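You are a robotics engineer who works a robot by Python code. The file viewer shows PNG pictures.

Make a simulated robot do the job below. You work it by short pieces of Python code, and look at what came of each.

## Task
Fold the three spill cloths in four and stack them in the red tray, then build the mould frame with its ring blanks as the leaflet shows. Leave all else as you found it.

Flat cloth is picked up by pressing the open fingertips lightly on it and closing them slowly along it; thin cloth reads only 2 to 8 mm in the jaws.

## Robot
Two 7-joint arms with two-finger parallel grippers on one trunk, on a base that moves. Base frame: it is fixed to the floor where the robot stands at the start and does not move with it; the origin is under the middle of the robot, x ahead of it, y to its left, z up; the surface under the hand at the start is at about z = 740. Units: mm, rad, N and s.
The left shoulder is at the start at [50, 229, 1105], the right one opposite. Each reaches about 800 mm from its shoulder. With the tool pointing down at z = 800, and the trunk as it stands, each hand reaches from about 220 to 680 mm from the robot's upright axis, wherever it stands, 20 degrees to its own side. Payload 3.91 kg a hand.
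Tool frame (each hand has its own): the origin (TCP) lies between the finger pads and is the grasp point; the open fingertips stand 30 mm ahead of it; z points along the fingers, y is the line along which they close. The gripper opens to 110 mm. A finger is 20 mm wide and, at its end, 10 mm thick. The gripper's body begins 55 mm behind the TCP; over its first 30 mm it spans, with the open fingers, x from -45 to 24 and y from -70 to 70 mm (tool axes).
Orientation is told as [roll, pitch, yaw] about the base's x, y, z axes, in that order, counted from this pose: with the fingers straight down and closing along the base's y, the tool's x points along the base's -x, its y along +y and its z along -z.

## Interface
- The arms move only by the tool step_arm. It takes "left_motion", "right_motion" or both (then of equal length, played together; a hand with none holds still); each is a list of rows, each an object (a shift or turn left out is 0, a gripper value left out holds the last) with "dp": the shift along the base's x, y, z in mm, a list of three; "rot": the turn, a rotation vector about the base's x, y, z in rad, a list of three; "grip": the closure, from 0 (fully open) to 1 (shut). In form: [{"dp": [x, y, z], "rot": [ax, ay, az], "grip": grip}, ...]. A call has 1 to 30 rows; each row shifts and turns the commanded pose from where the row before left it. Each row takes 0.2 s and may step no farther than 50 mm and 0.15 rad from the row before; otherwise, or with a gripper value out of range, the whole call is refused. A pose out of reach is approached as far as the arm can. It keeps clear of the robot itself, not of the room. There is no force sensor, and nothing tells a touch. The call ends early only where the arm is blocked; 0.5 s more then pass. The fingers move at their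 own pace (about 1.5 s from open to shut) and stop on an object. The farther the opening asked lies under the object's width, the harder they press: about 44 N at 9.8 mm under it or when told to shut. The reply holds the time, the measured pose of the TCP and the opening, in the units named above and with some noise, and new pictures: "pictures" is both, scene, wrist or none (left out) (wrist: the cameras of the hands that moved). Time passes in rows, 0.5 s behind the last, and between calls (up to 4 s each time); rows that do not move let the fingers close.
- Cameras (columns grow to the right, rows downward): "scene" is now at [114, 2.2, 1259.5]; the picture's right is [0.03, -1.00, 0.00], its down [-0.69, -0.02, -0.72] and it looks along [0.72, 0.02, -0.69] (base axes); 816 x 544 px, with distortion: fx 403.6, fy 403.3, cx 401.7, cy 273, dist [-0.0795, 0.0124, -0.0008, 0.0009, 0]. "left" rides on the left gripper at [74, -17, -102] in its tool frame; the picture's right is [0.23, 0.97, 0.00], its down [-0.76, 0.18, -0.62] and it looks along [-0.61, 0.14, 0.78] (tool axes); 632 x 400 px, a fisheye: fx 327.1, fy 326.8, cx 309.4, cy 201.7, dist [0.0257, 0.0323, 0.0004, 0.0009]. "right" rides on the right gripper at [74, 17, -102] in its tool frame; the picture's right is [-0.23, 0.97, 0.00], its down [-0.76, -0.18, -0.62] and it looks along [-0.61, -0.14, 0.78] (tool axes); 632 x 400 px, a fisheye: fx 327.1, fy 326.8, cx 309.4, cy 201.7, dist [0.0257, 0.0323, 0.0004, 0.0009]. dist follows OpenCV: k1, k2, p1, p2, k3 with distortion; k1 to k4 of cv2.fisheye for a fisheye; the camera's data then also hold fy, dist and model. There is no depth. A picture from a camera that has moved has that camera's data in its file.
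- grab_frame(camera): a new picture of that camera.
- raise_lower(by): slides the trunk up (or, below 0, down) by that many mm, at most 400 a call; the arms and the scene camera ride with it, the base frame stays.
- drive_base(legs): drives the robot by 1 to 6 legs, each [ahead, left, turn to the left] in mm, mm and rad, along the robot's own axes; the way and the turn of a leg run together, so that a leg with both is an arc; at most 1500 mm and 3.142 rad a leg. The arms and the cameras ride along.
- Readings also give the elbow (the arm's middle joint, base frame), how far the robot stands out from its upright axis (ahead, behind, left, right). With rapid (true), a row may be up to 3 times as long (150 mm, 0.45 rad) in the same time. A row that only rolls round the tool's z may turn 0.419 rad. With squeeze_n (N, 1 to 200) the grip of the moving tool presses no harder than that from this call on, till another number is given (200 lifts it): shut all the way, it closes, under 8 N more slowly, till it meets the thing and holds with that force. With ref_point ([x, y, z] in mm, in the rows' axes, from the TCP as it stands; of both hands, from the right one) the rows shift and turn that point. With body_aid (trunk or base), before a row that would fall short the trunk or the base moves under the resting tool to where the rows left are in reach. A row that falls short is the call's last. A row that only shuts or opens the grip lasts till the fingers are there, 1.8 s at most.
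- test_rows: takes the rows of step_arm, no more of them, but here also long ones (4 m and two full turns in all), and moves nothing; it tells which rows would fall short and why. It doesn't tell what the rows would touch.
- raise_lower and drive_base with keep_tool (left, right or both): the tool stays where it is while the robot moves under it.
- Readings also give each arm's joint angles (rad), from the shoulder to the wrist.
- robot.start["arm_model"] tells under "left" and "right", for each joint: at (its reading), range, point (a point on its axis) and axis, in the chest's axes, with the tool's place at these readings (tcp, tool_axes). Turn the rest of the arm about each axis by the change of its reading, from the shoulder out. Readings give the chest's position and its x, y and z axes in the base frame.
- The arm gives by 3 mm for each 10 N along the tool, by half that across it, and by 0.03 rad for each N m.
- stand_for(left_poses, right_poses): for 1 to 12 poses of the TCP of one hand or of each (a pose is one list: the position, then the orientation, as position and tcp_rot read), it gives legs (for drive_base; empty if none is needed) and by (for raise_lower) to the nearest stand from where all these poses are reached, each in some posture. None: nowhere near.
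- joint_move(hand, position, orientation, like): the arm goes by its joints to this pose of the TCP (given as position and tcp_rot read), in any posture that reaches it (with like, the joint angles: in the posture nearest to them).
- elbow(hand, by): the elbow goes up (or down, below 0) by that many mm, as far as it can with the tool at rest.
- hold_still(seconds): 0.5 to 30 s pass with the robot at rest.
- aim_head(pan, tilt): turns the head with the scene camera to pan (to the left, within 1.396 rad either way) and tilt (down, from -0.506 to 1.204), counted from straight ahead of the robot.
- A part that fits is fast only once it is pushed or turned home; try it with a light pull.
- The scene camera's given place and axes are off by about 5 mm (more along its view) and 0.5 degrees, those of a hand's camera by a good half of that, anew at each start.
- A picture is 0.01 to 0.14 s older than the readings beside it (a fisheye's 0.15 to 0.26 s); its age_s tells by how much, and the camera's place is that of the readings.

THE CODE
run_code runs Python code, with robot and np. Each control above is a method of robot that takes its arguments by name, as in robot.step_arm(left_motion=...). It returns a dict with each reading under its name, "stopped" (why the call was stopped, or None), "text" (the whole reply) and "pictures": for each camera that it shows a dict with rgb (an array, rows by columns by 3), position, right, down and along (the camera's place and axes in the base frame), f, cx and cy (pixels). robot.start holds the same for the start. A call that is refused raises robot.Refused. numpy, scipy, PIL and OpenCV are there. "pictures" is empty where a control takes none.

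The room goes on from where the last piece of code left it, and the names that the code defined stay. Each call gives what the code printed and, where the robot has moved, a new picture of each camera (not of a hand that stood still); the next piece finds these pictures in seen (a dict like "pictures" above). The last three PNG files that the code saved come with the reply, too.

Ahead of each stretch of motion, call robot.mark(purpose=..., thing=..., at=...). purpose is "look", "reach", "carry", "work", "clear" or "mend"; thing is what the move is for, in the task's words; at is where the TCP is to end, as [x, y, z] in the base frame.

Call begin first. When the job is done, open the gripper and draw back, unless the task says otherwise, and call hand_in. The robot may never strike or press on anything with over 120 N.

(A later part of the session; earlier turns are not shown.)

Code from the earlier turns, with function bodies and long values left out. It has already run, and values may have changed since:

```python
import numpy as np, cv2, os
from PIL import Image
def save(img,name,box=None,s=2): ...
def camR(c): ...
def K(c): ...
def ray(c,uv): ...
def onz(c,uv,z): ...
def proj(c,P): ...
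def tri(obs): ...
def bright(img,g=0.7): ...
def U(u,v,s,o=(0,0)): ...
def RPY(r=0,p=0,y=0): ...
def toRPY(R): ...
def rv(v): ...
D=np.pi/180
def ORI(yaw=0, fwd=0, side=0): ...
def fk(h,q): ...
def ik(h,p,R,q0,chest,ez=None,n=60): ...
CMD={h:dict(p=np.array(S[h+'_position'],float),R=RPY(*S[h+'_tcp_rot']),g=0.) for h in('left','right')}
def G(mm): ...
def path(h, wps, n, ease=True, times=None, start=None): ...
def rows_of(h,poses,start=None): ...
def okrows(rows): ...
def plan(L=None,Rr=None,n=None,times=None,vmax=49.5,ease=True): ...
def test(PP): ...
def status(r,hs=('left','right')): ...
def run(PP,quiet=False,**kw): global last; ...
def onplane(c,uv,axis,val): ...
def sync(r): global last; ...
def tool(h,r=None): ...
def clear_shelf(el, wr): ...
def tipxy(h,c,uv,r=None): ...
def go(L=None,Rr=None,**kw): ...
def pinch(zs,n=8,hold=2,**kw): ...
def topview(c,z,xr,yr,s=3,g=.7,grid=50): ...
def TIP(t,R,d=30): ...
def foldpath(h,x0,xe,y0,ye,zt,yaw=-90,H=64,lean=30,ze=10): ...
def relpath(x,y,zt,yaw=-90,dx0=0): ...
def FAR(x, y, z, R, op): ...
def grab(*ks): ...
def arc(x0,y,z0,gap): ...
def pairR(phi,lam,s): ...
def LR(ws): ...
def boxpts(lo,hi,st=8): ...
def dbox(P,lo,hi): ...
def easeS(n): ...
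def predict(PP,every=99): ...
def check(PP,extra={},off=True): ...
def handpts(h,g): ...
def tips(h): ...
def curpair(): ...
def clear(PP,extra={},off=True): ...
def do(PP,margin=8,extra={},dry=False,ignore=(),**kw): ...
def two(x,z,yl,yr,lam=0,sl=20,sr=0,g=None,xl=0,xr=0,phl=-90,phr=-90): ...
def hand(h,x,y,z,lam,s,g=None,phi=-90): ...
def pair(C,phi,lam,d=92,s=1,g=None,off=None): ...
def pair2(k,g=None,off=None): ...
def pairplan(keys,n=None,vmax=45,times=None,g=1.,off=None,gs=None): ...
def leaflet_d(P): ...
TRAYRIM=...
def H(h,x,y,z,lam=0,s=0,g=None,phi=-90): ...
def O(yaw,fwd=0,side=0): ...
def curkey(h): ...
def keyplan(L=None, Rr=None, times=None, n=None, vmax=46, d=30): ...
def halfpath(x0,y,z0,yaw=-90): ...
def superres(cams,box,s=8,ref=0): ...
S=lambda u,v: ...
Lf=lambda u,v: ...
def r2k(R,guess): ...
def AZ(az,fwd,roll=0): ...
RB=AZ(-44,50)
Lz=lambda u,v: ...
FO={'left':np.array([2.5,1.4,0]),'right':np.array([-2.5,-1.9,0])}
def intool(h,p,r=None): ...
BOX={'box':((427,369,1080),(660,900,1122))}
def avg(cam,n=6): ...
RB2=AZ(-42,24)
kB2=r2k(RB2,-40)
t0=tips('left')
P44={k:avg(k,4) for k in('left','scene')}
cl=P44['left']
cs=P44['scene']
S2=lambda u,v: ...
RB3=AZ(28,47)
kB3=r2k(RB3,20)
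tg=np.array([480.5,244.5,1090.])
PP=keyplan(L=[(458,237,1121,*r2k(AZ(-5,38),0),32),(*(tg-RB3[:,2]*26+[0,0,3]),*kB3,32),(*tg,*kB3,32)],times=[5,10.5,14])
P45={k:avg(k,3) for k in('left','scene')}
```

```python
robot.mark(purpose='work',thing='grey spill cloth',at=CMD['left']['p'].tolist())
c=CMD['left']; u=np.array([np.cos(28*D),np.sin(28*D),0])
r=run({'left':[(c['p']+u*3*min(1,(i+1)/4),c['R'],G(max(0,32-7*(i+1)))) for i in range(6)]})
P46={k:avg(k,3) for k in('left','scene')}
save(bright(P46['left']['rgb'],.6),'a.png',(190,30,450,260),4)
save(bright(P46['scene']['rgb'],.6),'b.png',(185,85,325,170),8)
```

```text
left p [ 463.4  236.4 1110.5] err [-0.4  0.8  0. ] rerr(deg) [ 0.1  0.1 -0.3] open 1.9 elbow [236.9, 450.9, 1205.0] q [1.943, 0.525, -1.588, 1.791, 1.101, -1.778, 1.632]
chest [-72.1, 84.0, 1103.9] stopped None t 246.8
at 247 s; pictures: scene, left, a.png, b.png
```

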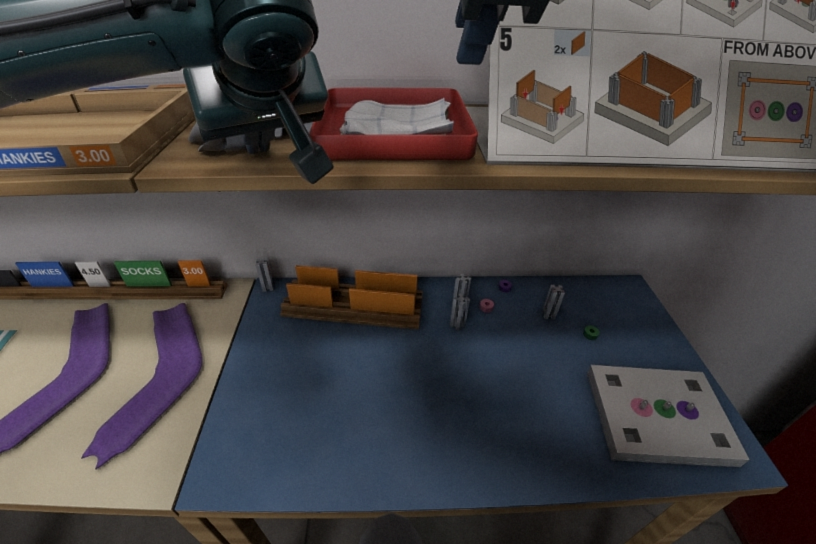

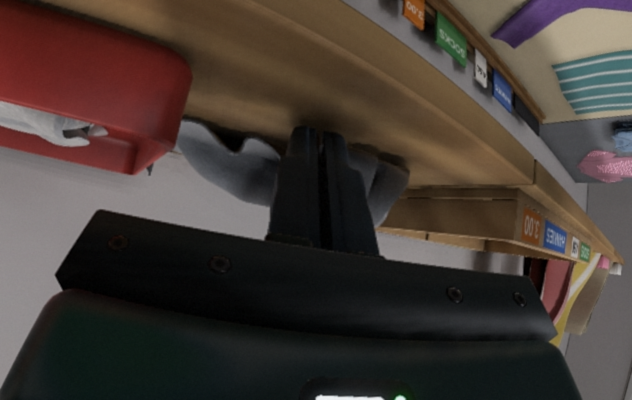

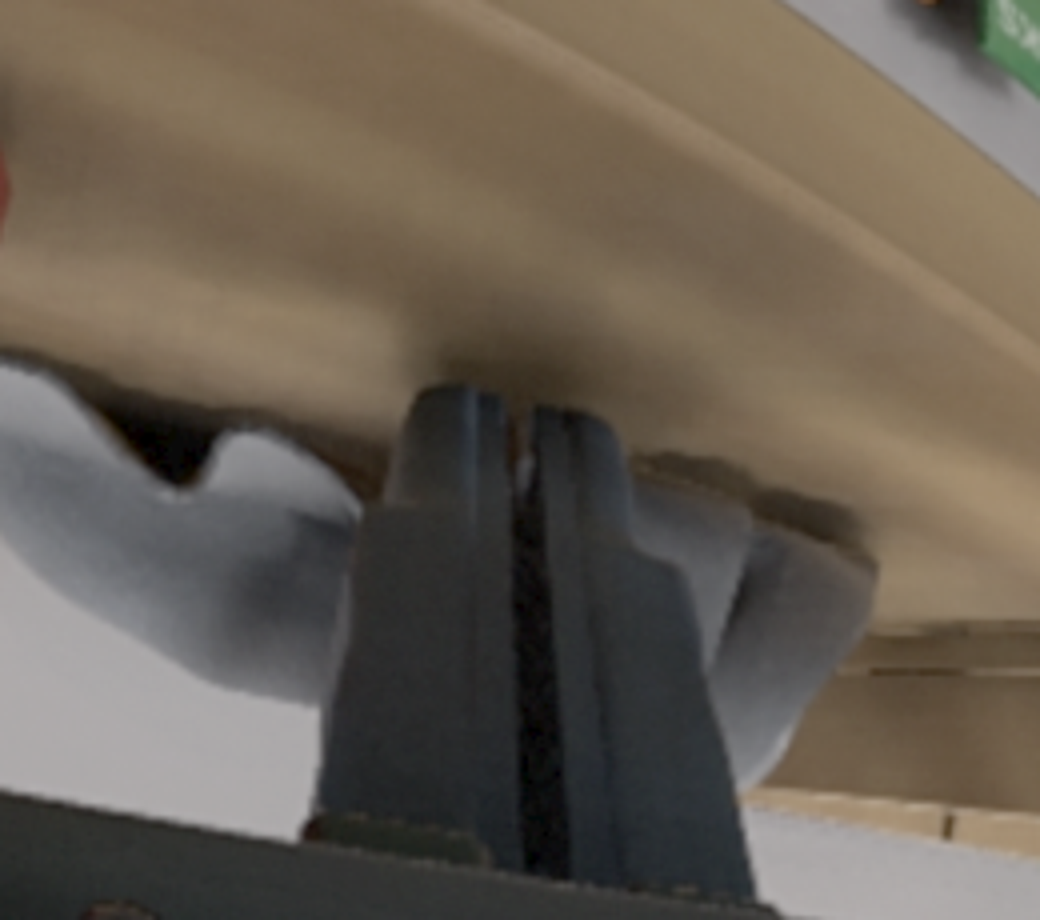

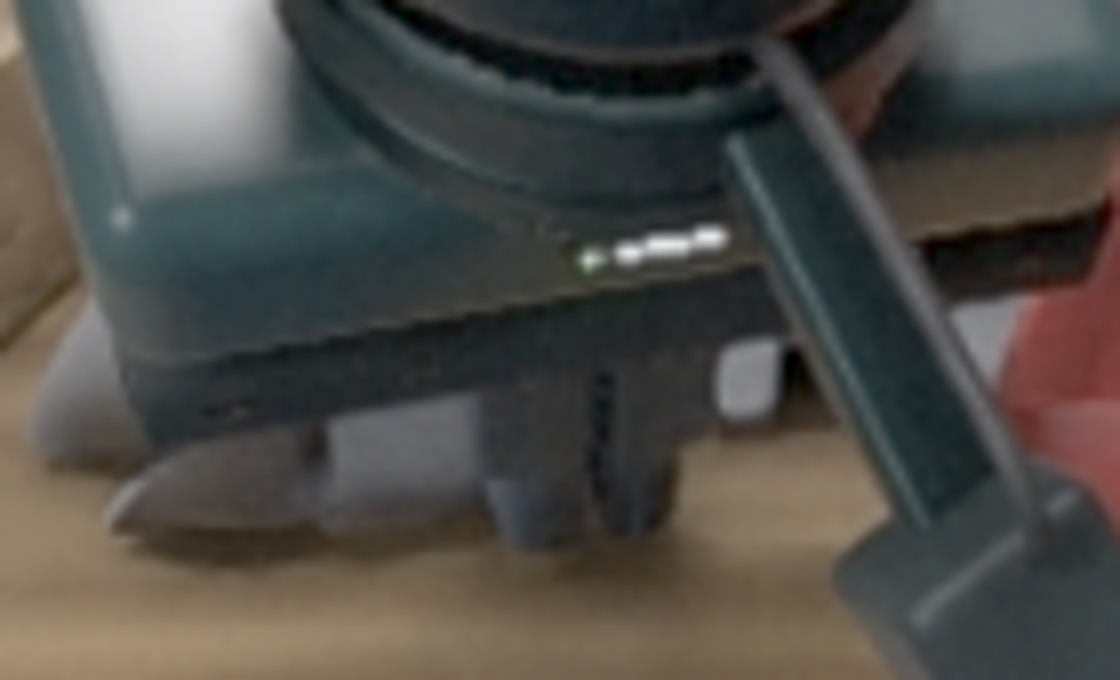

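```python
Lk=[(470,246,1125,14,43,18),(420,246,1215,-15,42,12),(340,243,1310,-55,38,4),(285,238,1305,-80,32,0),(280,235,1235,-90,26,0)]
Rk=[(405,27,1204,-270,41,2),(375,24,1195,-268,38,8),(325,22,1150,-264,30,22),(290,28,1075,-260,20,40),(280,50,1010,-258,14,52,44)]
PP=keyplan(L=Lk,Rr=Rk,times=[2.5,6,11,14.5,18],vmax=35)
do(PP,extra={**TRAYRIM,**BOX},ignore=('left shelf',),dry=True); predict(PP,8)
```

```text
{'left shelf': (1, 0), 'left rimN': (27, 0), 'left rimL': (33, 0), 'left zmin': (1083, 0), 'right zmin': (990, 23)}
24 rows: every row is in reach
left 7 [ 405.8  239.5 1228.5] e0 elb [ 198.1  466.8 1260. ] wr [ 281.3  198.  1366. ] shelf 212 [2.18, 0.58, -1.44, 1.77, 1.39, -1.86, 0.95]
left 15 [ 296.9  240.2 1333.5] e0 elb [ 148.2  472.8 1308.8] wr [ 185.4  233.7 1487.1] shelf 282 [2.43, 0.6, -1.27, 1.65, 1.79, -2.01, -0.03]
left 23 [ 266.8  235.  1262. ] e0 elb [ 150.2  495.8 1286.8] wr [ 183.6  235.1 1432.8] shelf 266 [2.36, 0.69, -1.3, 1.86, 1.99, -1.94, -0.28]
left forearm-shelf room 128
right 7 [ 359.8   20.5 1219.7] e0 elb [ 131.7 -281.3 1336.9] wr [ 242.8   -3.5 1367.4] shelf 285 [2.58, 0.52, -1.84, 1.85, -1.28, 1.28, 2.8]
right 15 [ 298.1    8.8 1148.5] e0 elb [ 127.  -364.6 1265.3] wr [ 224.1  -81.9 1298.2] shelf 240 [2.41, 0.85, -1.77, 2.17, -1.16, 1.03, 2.68]
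right 23 [ 275.5   26.4 1027.9] e0 elb [ 139.1 -402.7 1168.3] wr [ 247.3 -123.4 1141.5] shelf 130 [1.98, 1.04, -1.87, 2.35, -1.2, 0.55, 2.4]
right forearm-shelf room 130
at 247 s; pictures: scene
```

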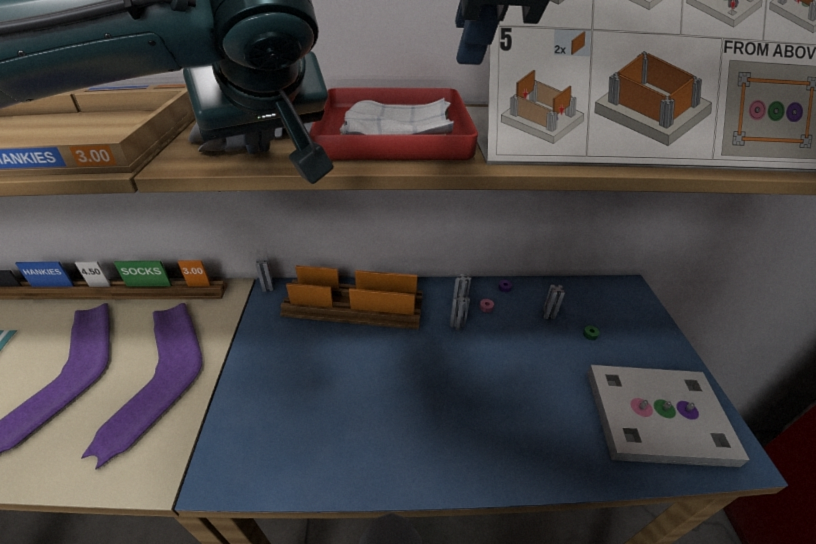

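```python
robot.mark(purpose='carry',thing='grey spill cloth',at=[267,243,1262])
PP=keyplan(L=[(472,246,1125,14,44,16),(440,246,1200,-12,45,6)],times=[2.5,6],vmax=28)
do(PP,extra={**TRAYRIM,**BOX},ignore=('left shelf',))
P47=grab()
save(bright(P47['scene']['rgb'],.6),'a.png',(150,0,350,190),5)
save(bright(P47['right']['rgb'],.6),'b.png',(250,150,450,280),5)
```

```text
{'left shelf': (2, 0), 'left rimN': (28, 0), 'left rimL': (34, 0), 'left zmin': (1084, 0)}
9 rows: every row is in reach
left p [ 418.8  243.6 1221.4] err [-0.1  0.7  0.3] rerr(deg) [-0.1  0.1 -0. ] open 1.9 elbow [194.0, 488.0, 1242.9] q [2.128, 0.661, -1.412, 1.817, 1.358, -1.726, 0.925]
chest [-72.3, 83.7, 1104.9] stopped None t 249.1
at 249 s; pictures: scene, left, a.png, b.png
```

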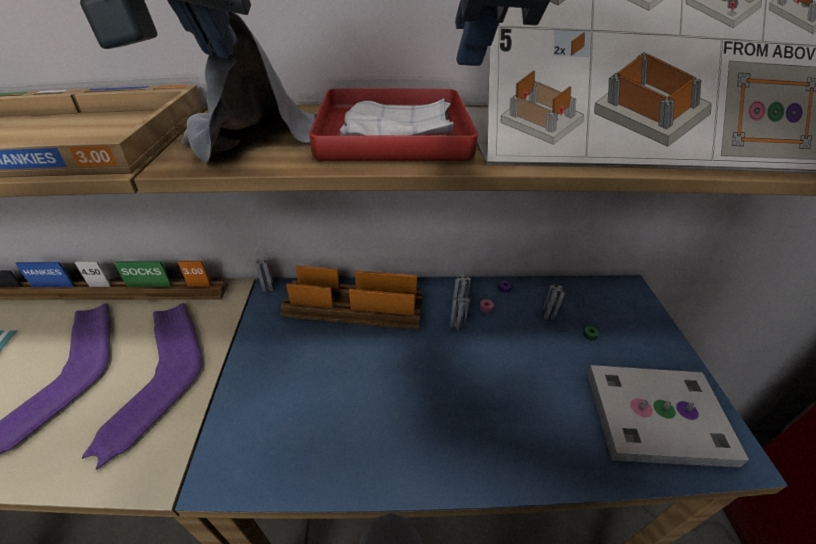

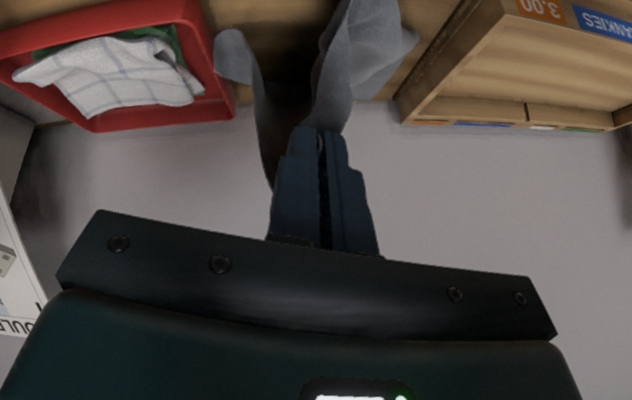

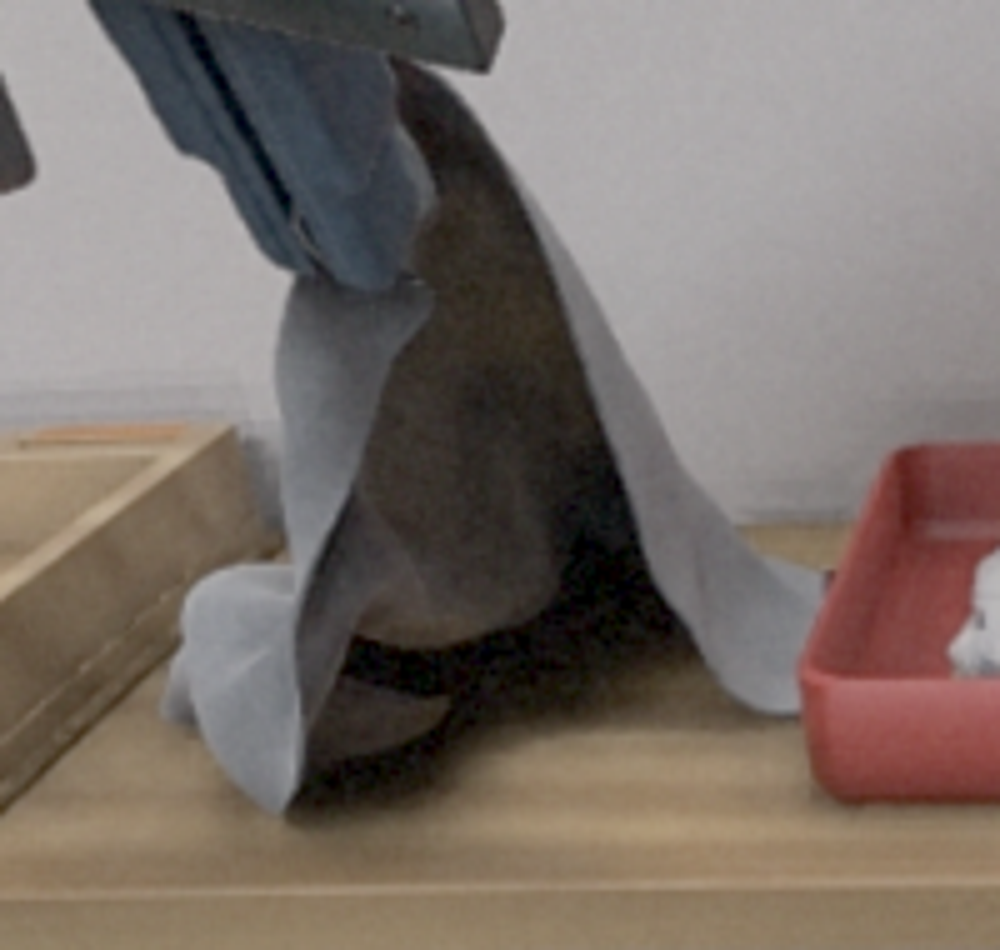

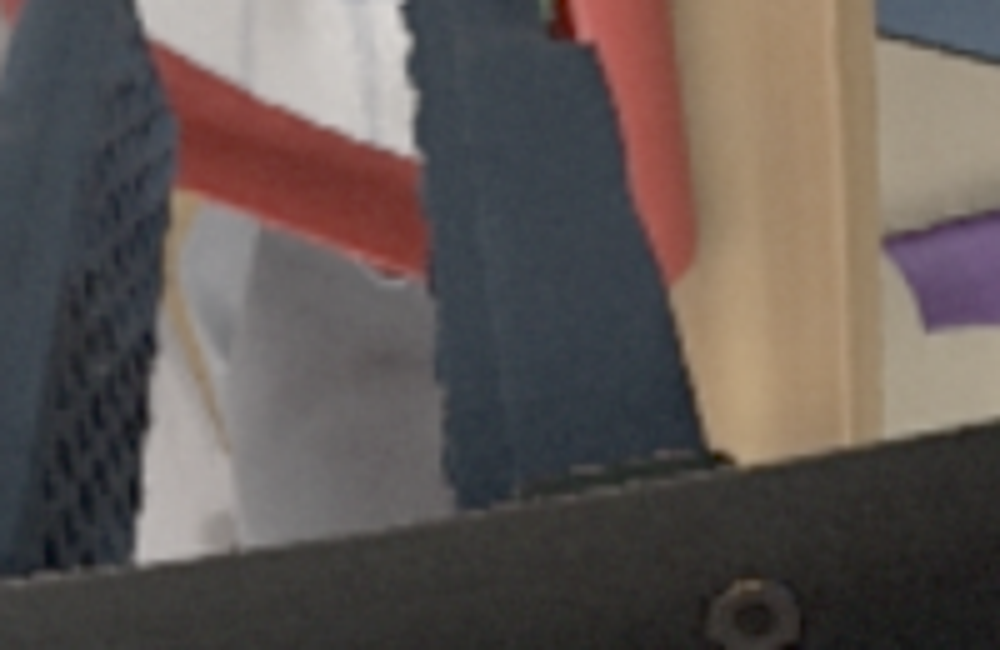

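```python
Lk=[(395,245,1290,-40,46,-2),(335,242,1335,-66,44,-10),(288,238,1305,-84,40,-16),(280,235,1235,-90,30,-20)]
Rk=[(385,25,1200,-268,39,6),(335,22,1160,-264,31,20),(292,26,1080,-260,20,40),(280,40,1010,-258,14,52,44)]
PP=keyplan(L=Lk,Rr=Rk,times=[4,8,12,16],vmax=32)
do(PP,extra={**TRAYRIM,**BOX})
```

```text
{'left zmin': (1196, 0), 'right zmin': (990, 16)}
17 rows: every row is in reach
left p [ 265.4  246.1 1259.4] err [-0.5  0.8 -0. ] rerr(deg) [ 0.2 -0.1  0. ] open 1.9 elbow [137.9, 547.0, 1232.1] q [2.196, 0.909, -1.112, 1.986, 2.005, -1.712, -0.37]
right p [ 273.6   15.8 1027.7] err [-1.9 -0.6 -0.2] rerr(deg) [-0.   0.2  0.1] open 46.6 elbow [129.0, -410.1, 1165.1] q [1.986, 1.082, -1.883, 2.356, -1.166, 0.565, 2.344]
chest [-72.5, 84.0, 1105.5] stopped None t 253.4
at 253 s; pictures: scene, right, left
```

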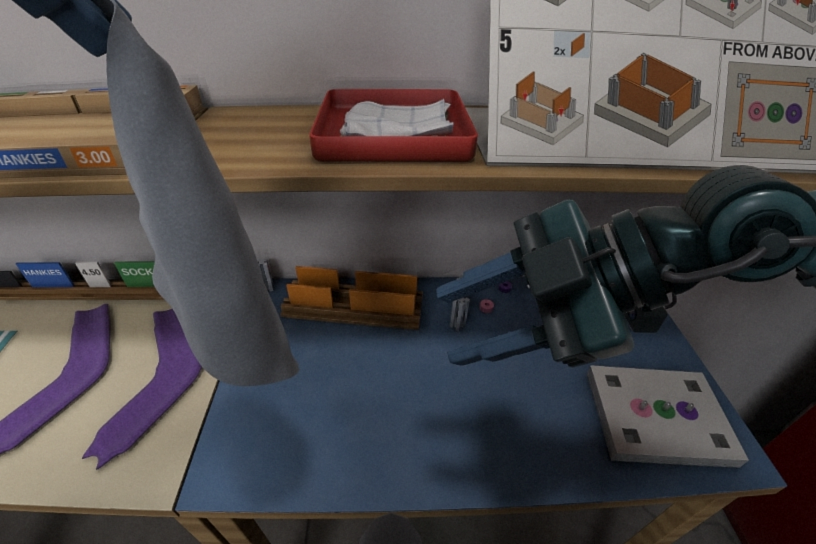

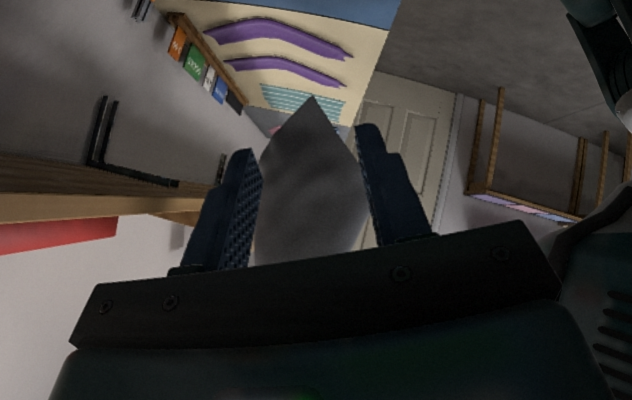

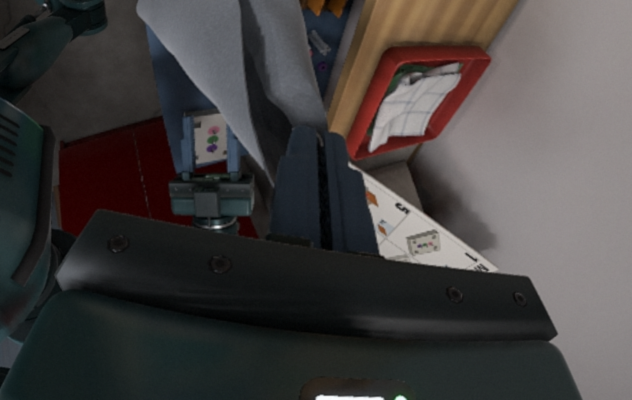

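```python
P48={k:avg(k,3) for k in('scene','left','right')}
save(bright(P48['scene']['rgb'],.6),'a.png',(60,0,360,420),2.8)
save(bright(P48['left']['rgb'],.6),'b.png',(90,0,400,250),4)
save(bright(P48['right']['rgb'],.6),'c.png',(40,0,440,290),3.3)
```

```text
at 258 s; pictures: a.png, b.png, c.png
```

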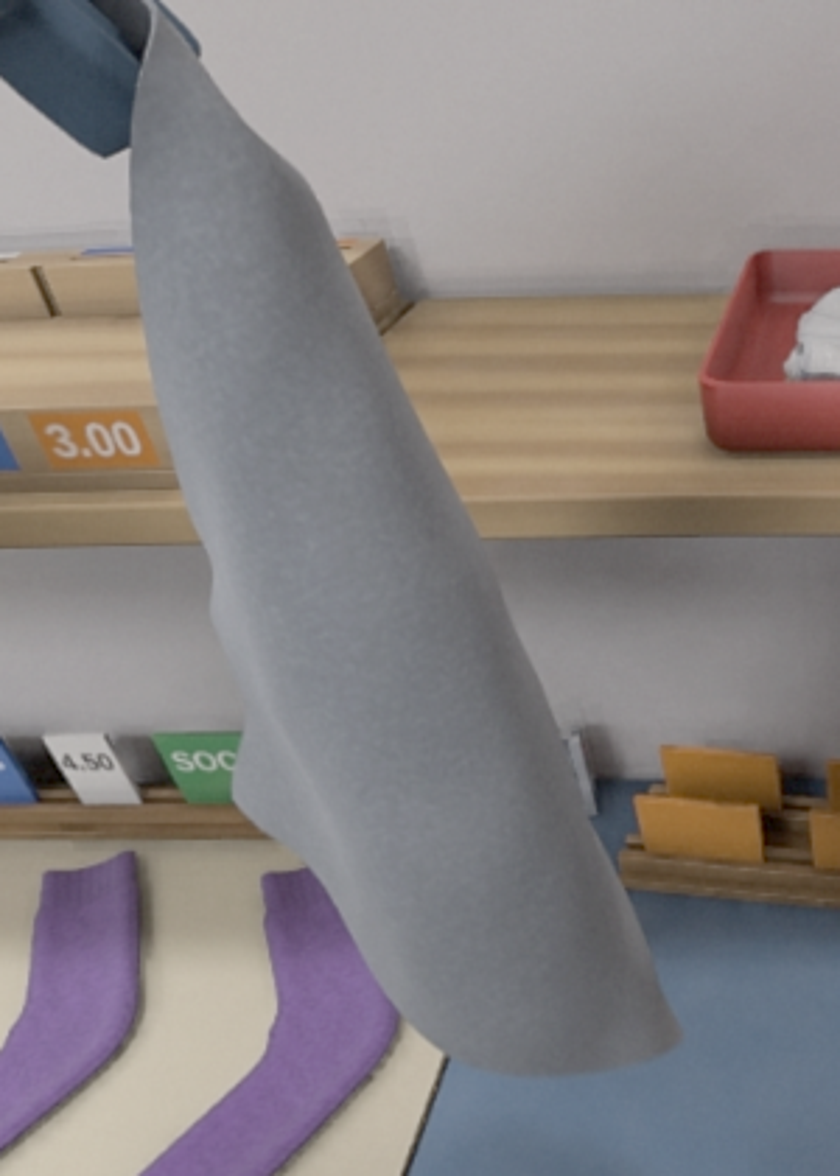

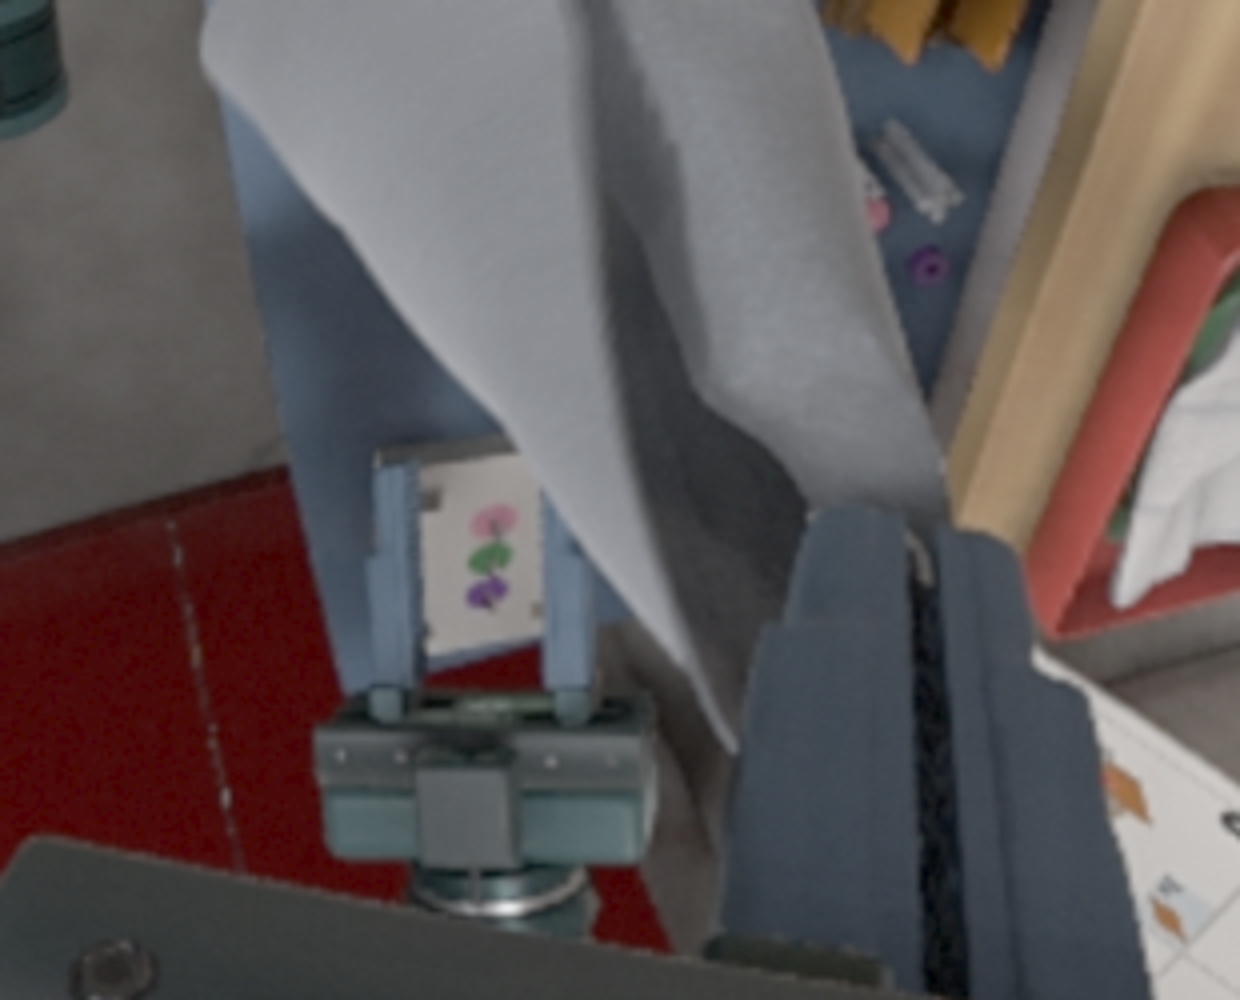

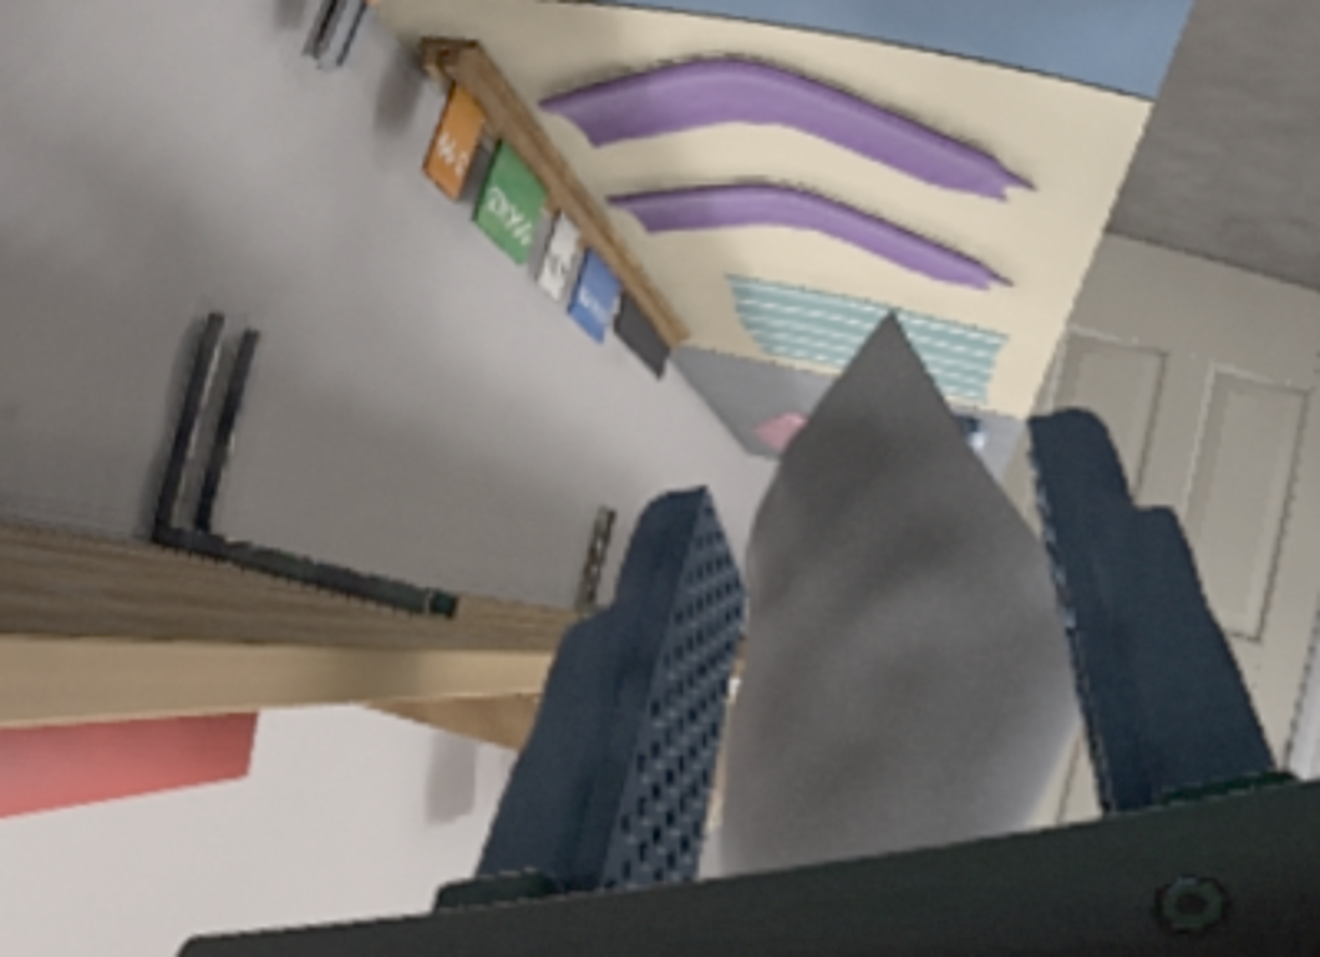

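```python
print('D',tri([(P48['right'],U(893,312,3.3,(40,0))),(P48['scene'],U(680,1035,2.8,(60,0)))]))
for uv in((213,315),(160,535),(455,605),(250,332)): 
    q=U(*uv,3.3,(40,0)); print('bracket',onplane(P48['right'],q,0,658),onz(P48['right'],q,1063))
PP=keyplan(L=[(290,228,1232,-20,26,-14),(300,215,1225,58,20,-6)],times=[1,2],vmax=32)
robot.mark(purpose='work',thing='grey spill cloth',at=PP['left'][-1][0].tolist())
do(PP)
robot.hold_still(seconds=1.0)
P49={k:avg(k,2) for k in('scene','left','right')}
save(bright(P49['scene']['rgb'],.6),'a.png',(100,0,400,420),2.8)
save(bright(P49['left']['rgb'],.6),'b.png',None,2)
save(bright(P49['right']['rgb'],.6),'c.png',(140,0,440,290),3.3)
```

```text
D (array([293. , 184.1, 934. ]), [3.4, 3.4])
bracket [658.  361.9 938.3] [ 135.5 -278.9 1063. ]
bracket [ 658.   363.7 1055.7] [ 770.9  502.6 1063. ]
bracket [ 658.   773.6 1075. ] [ 553.5  534.1 1063. ]
bracket [658.  397.5 937.7] [ 136.4 -290.3 1063. ]
{'left zmin': (1220, 21)}
22 rows: every row is in reach
left p [ 288.9  218.7 1253.6] err [-0.9  0.6  0.6] rerr(deg) [ 0.2 -0.2 -0. ] open 1.9 elbow [129.7, 495.1, 1306.0] q [2.494, 0.689, -1.569, 1.78, 2.129, -1.73, 2.176]
chest [-72.5, 83.9, 1104.9] stopped None t 263.6
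at 265 s; pictures: scene, left, a.png, b.png, c.png
```

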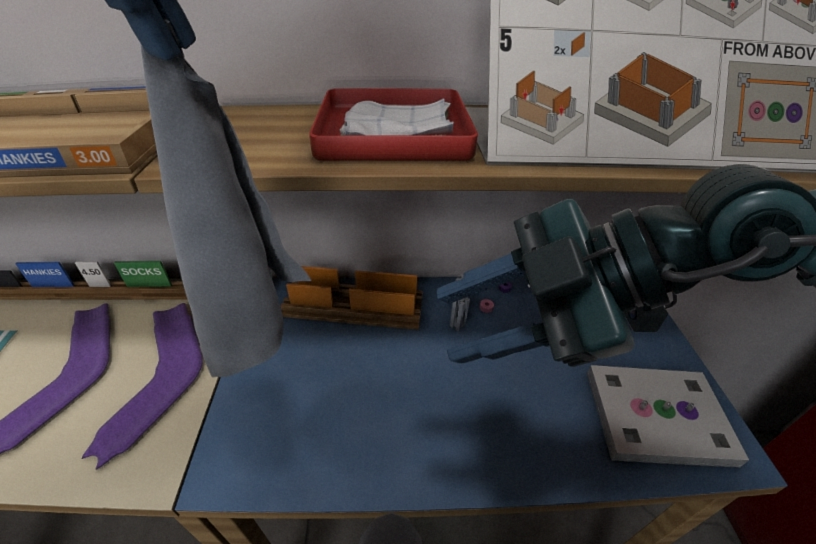

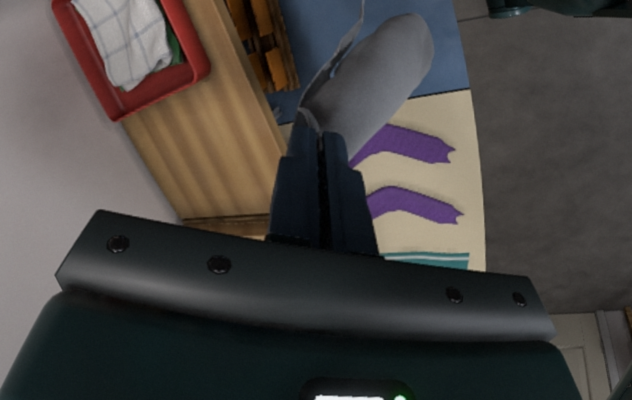

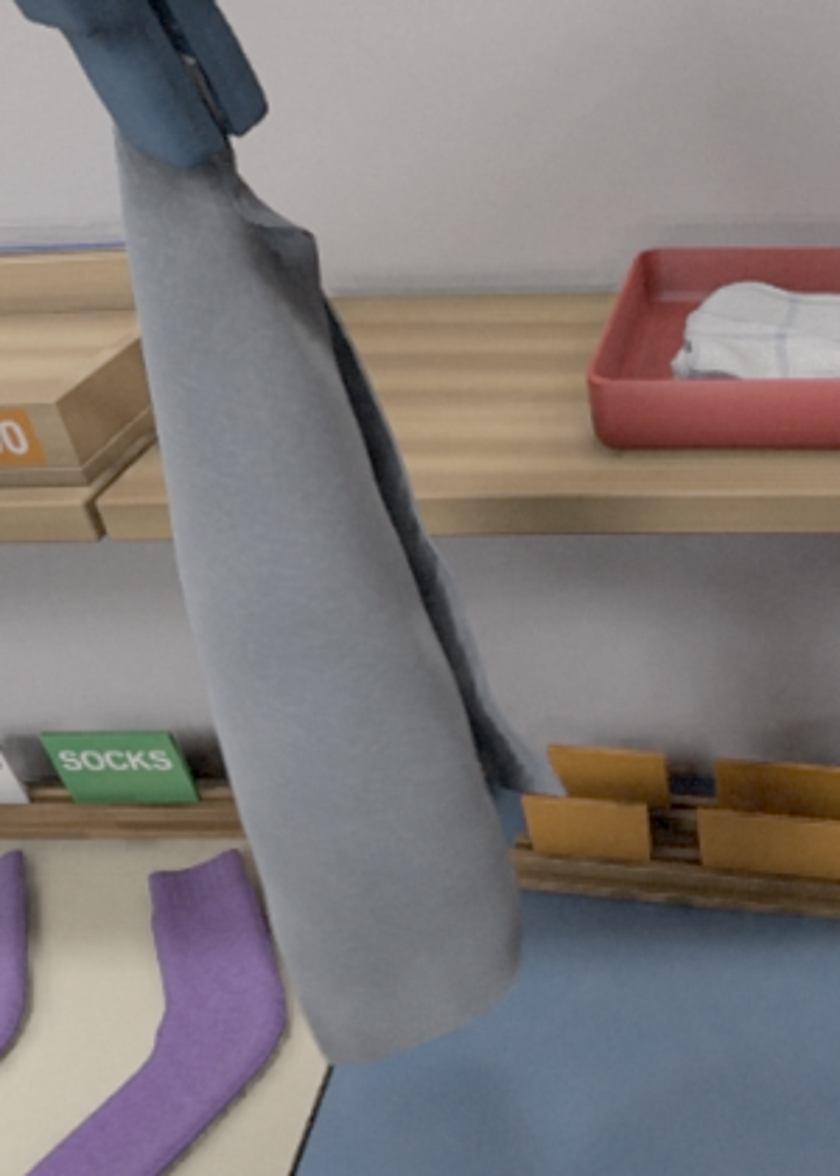

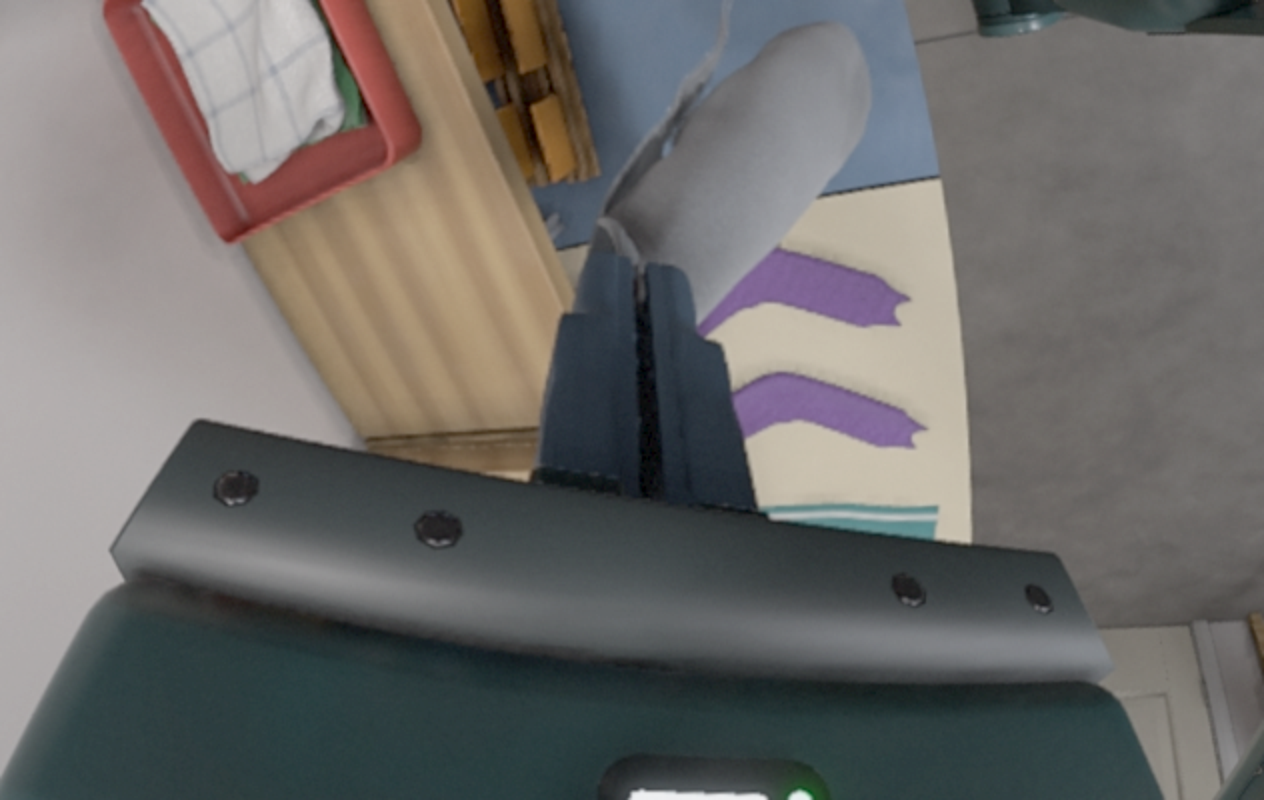

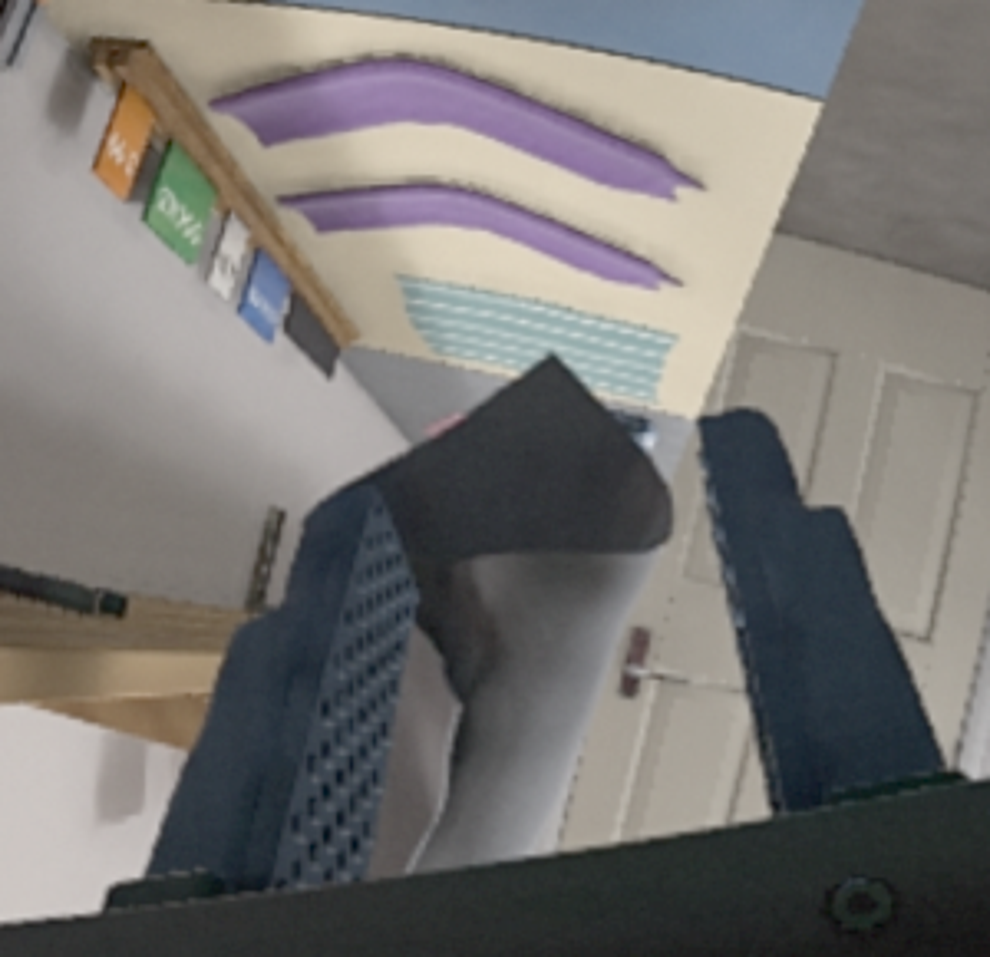

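```python
P50={k:avg(k,4) for k in('scene','left','right')}
cs,cl,cr=P50['scene'],P50['left'],P50['right']
save(bright(cs['rgb'],.6),'a.png',(230,200,340,320),9)
save(bright(cr['rgb'],.5),'b.png',(220,130,360,280),7)
save(bright(cl['rgb'],.6),'c.png',(290,0,450,130),7)
print(tri([(cs,U(565,795,2.8,(100,0))),(cr,U(463,705,3.3,(140,0)))]))
print('D',tri([(cs,U(330,1062,2.8,(100,0))),(cr,U(552,353,3.3,(140,0)))]))
```

```text
(array([ 293.8,  165.9, 1047.4]), [2.7, 2.7])
D (array([297. , 278.4, 917.4]), [8.4, 8.4])
at 267 s; pictures: a.png, b.png, c.png
```

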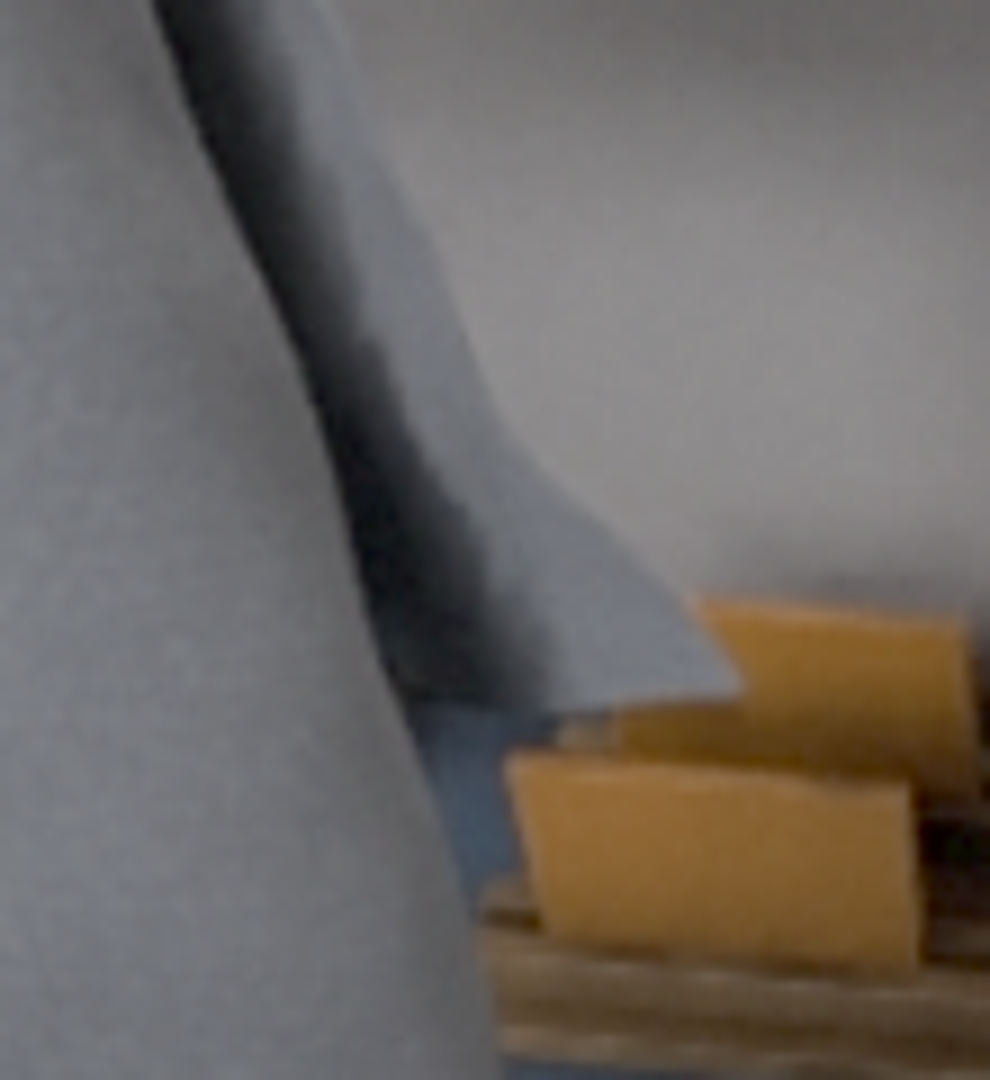

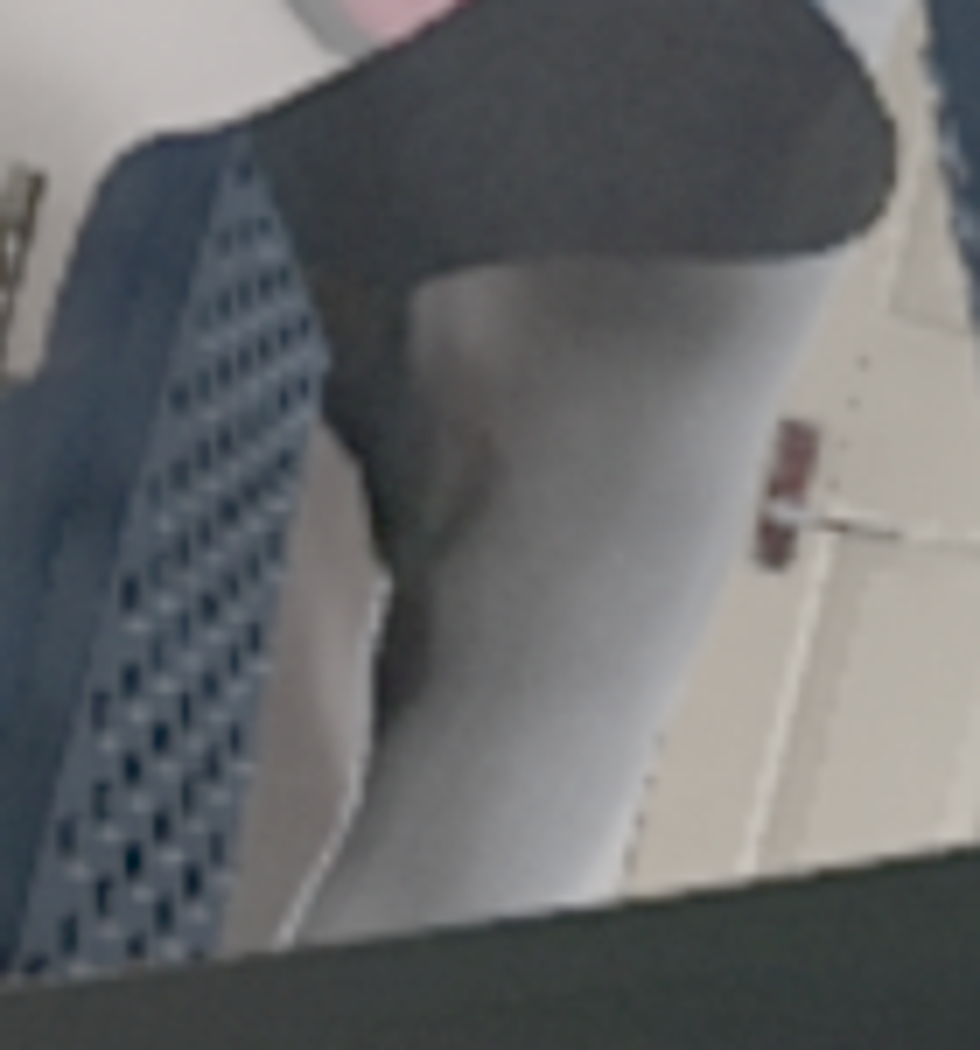

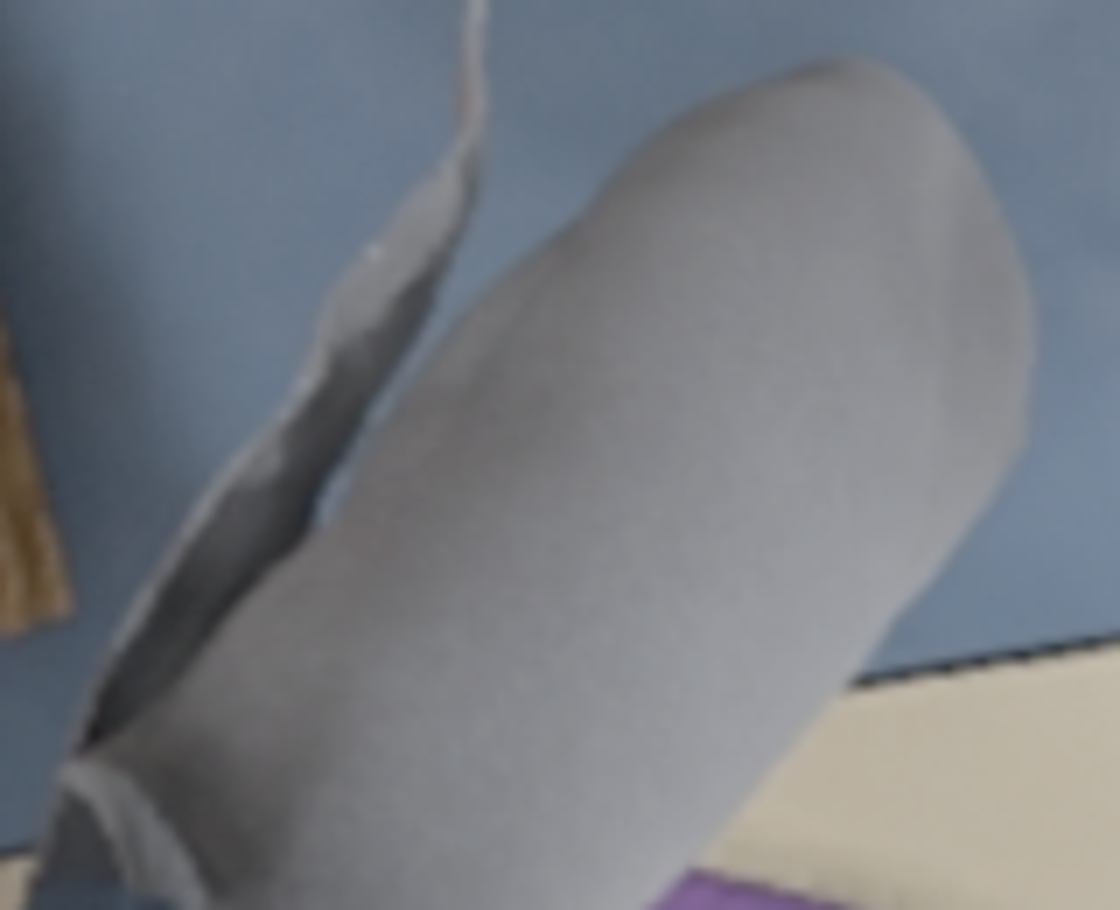

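```python
Sz=lambda u,v:U(u,v,9,(230,200)); Lz=lambda u,v:U(u,v,7,(290,0)); Rz=lambda u,v:U(u,v,7,(220,130))
for z in(1030,1045,1070): print(z,[np.round(onz(cl,Lz(*q),z)[:2]).tolist() for q in((475,0),(475,140),(425,320),(325,520))],'roll',[np.round(onz(cl,Lz(*q),z-60)[:2]).tolist() for q in((850,62),(600,200),(1030,330))])
def curve_tri(c1,uv,c2,poly):
    P=np.array(poly,float); T=np.concatenate([np.linspace(P[i],P[i+1],30) for i in range(len(P)-1)])
    best=min(((tri([(c1,uv),(c2,t)]),t) for t in T),key=lambda x:x[0][1][0]); return best[0][0],best[0][1][0]
lowL=[Lz(*q) for q in((480,-120),(475,0),(478,140),(425,320),(325,520))]
for q in((745,690),(650,698),(560,712),(410,700)): print('low',curve_tri(cs,Sz(*q),cl,lowL))
upL=[Lz(*q) for q in((480,-120),(470,0),(462,140),(335,300),(300,400),(190,530),(80,740))]
for q in((680,590),(510,430),(440,260),(330,10)): print('up',curve_tri(cs,Sz(*q),cl,upL))
print(tri([(cs,Sz(745,690)),(cr,Rz(388,578))]),proj(cl,np.array([[294,166,1047.]])))
```

```text
1030 [[307.0, 158.0], [313.0, 176.0], [327.0, 199.0], [351.0, 224.0]] roll [[267.0, 182.0], [312.0, 194.0], [250.0, 228.0]]
1045 [[303.0, 158.0], [309.0, 175.0], [322.0, 197.0], [345.0, 221.0]] roll [[266.0, 181.0], [308.0, 193.0], [249.0, 225.0]]
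1070 [[297.0, 158.0], [302.0, 174.0], [314.0, 194.0], [335.0, 216.0]] roll [[263.0, 179.0], [303.0, 190.0], [247.0, 221.0]]
low (array([ 304.1,  159.6, 1043.1]), 0.1)
low (array([ 308.2,  170.1, 1038.5]), 0.0)
low (array([ 315.4,  181.6, 1030.5]), 0.1)
low (array([ 336. ,  205.1, 1014.4]), 0.0)
up (array([ 303. ,  163.4, 1056.2]), 0.1)
up (array([ 312. ,  179.2, 1067.8]), 0.0)
up (array([ 312.7,  182.3, 1086.1]), 0.0)
up (array([ 312.4,  186.8, 1111.7]), 0.0)
(array([ 298.8,  157.8, 1048.4]), [0.6, 0.6]) [369.3   5.8]
at 267 s; pictures: none, as the robot has not moved
```

```python
RA=AZ(65,68); kA=r2k(RA,-290); print(kA)
Ap=np.array([299.5,158,1047.5])-RA@FO['right']
tA=Ap+RA[:,2]*19-RA[:,0]*7; preA=tA-RA[:,2]*52
PP=keyplan(Rr=[(272,85,1048,-280,30,54,34),(*preA,*kA,24)],vmax=26)
do(PP,dry=True); predict(PP); print(tA,preA)
```

```text
(np.float64(-321.22346998588637), np.float64(46.28842040875775), np.float64(57.173286553237546))
{'right zmin': (994, 0)}
10 rows: every row is in reach
right 9 [ 273.8  107.4 1075.3] e0 elb [137.4 -60.5 852.3] wr [ 199.4  -52.3 1146.5] shelf 177 [0.5, -0.26, -0.32, 2.45, -2.47, 1.89, 3.0]
right forearm-shelf room 134
[ 305.9  176.3 1044.6] [ 285.6  132.6 1064. ]
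at 267 s; pictures: scene
```

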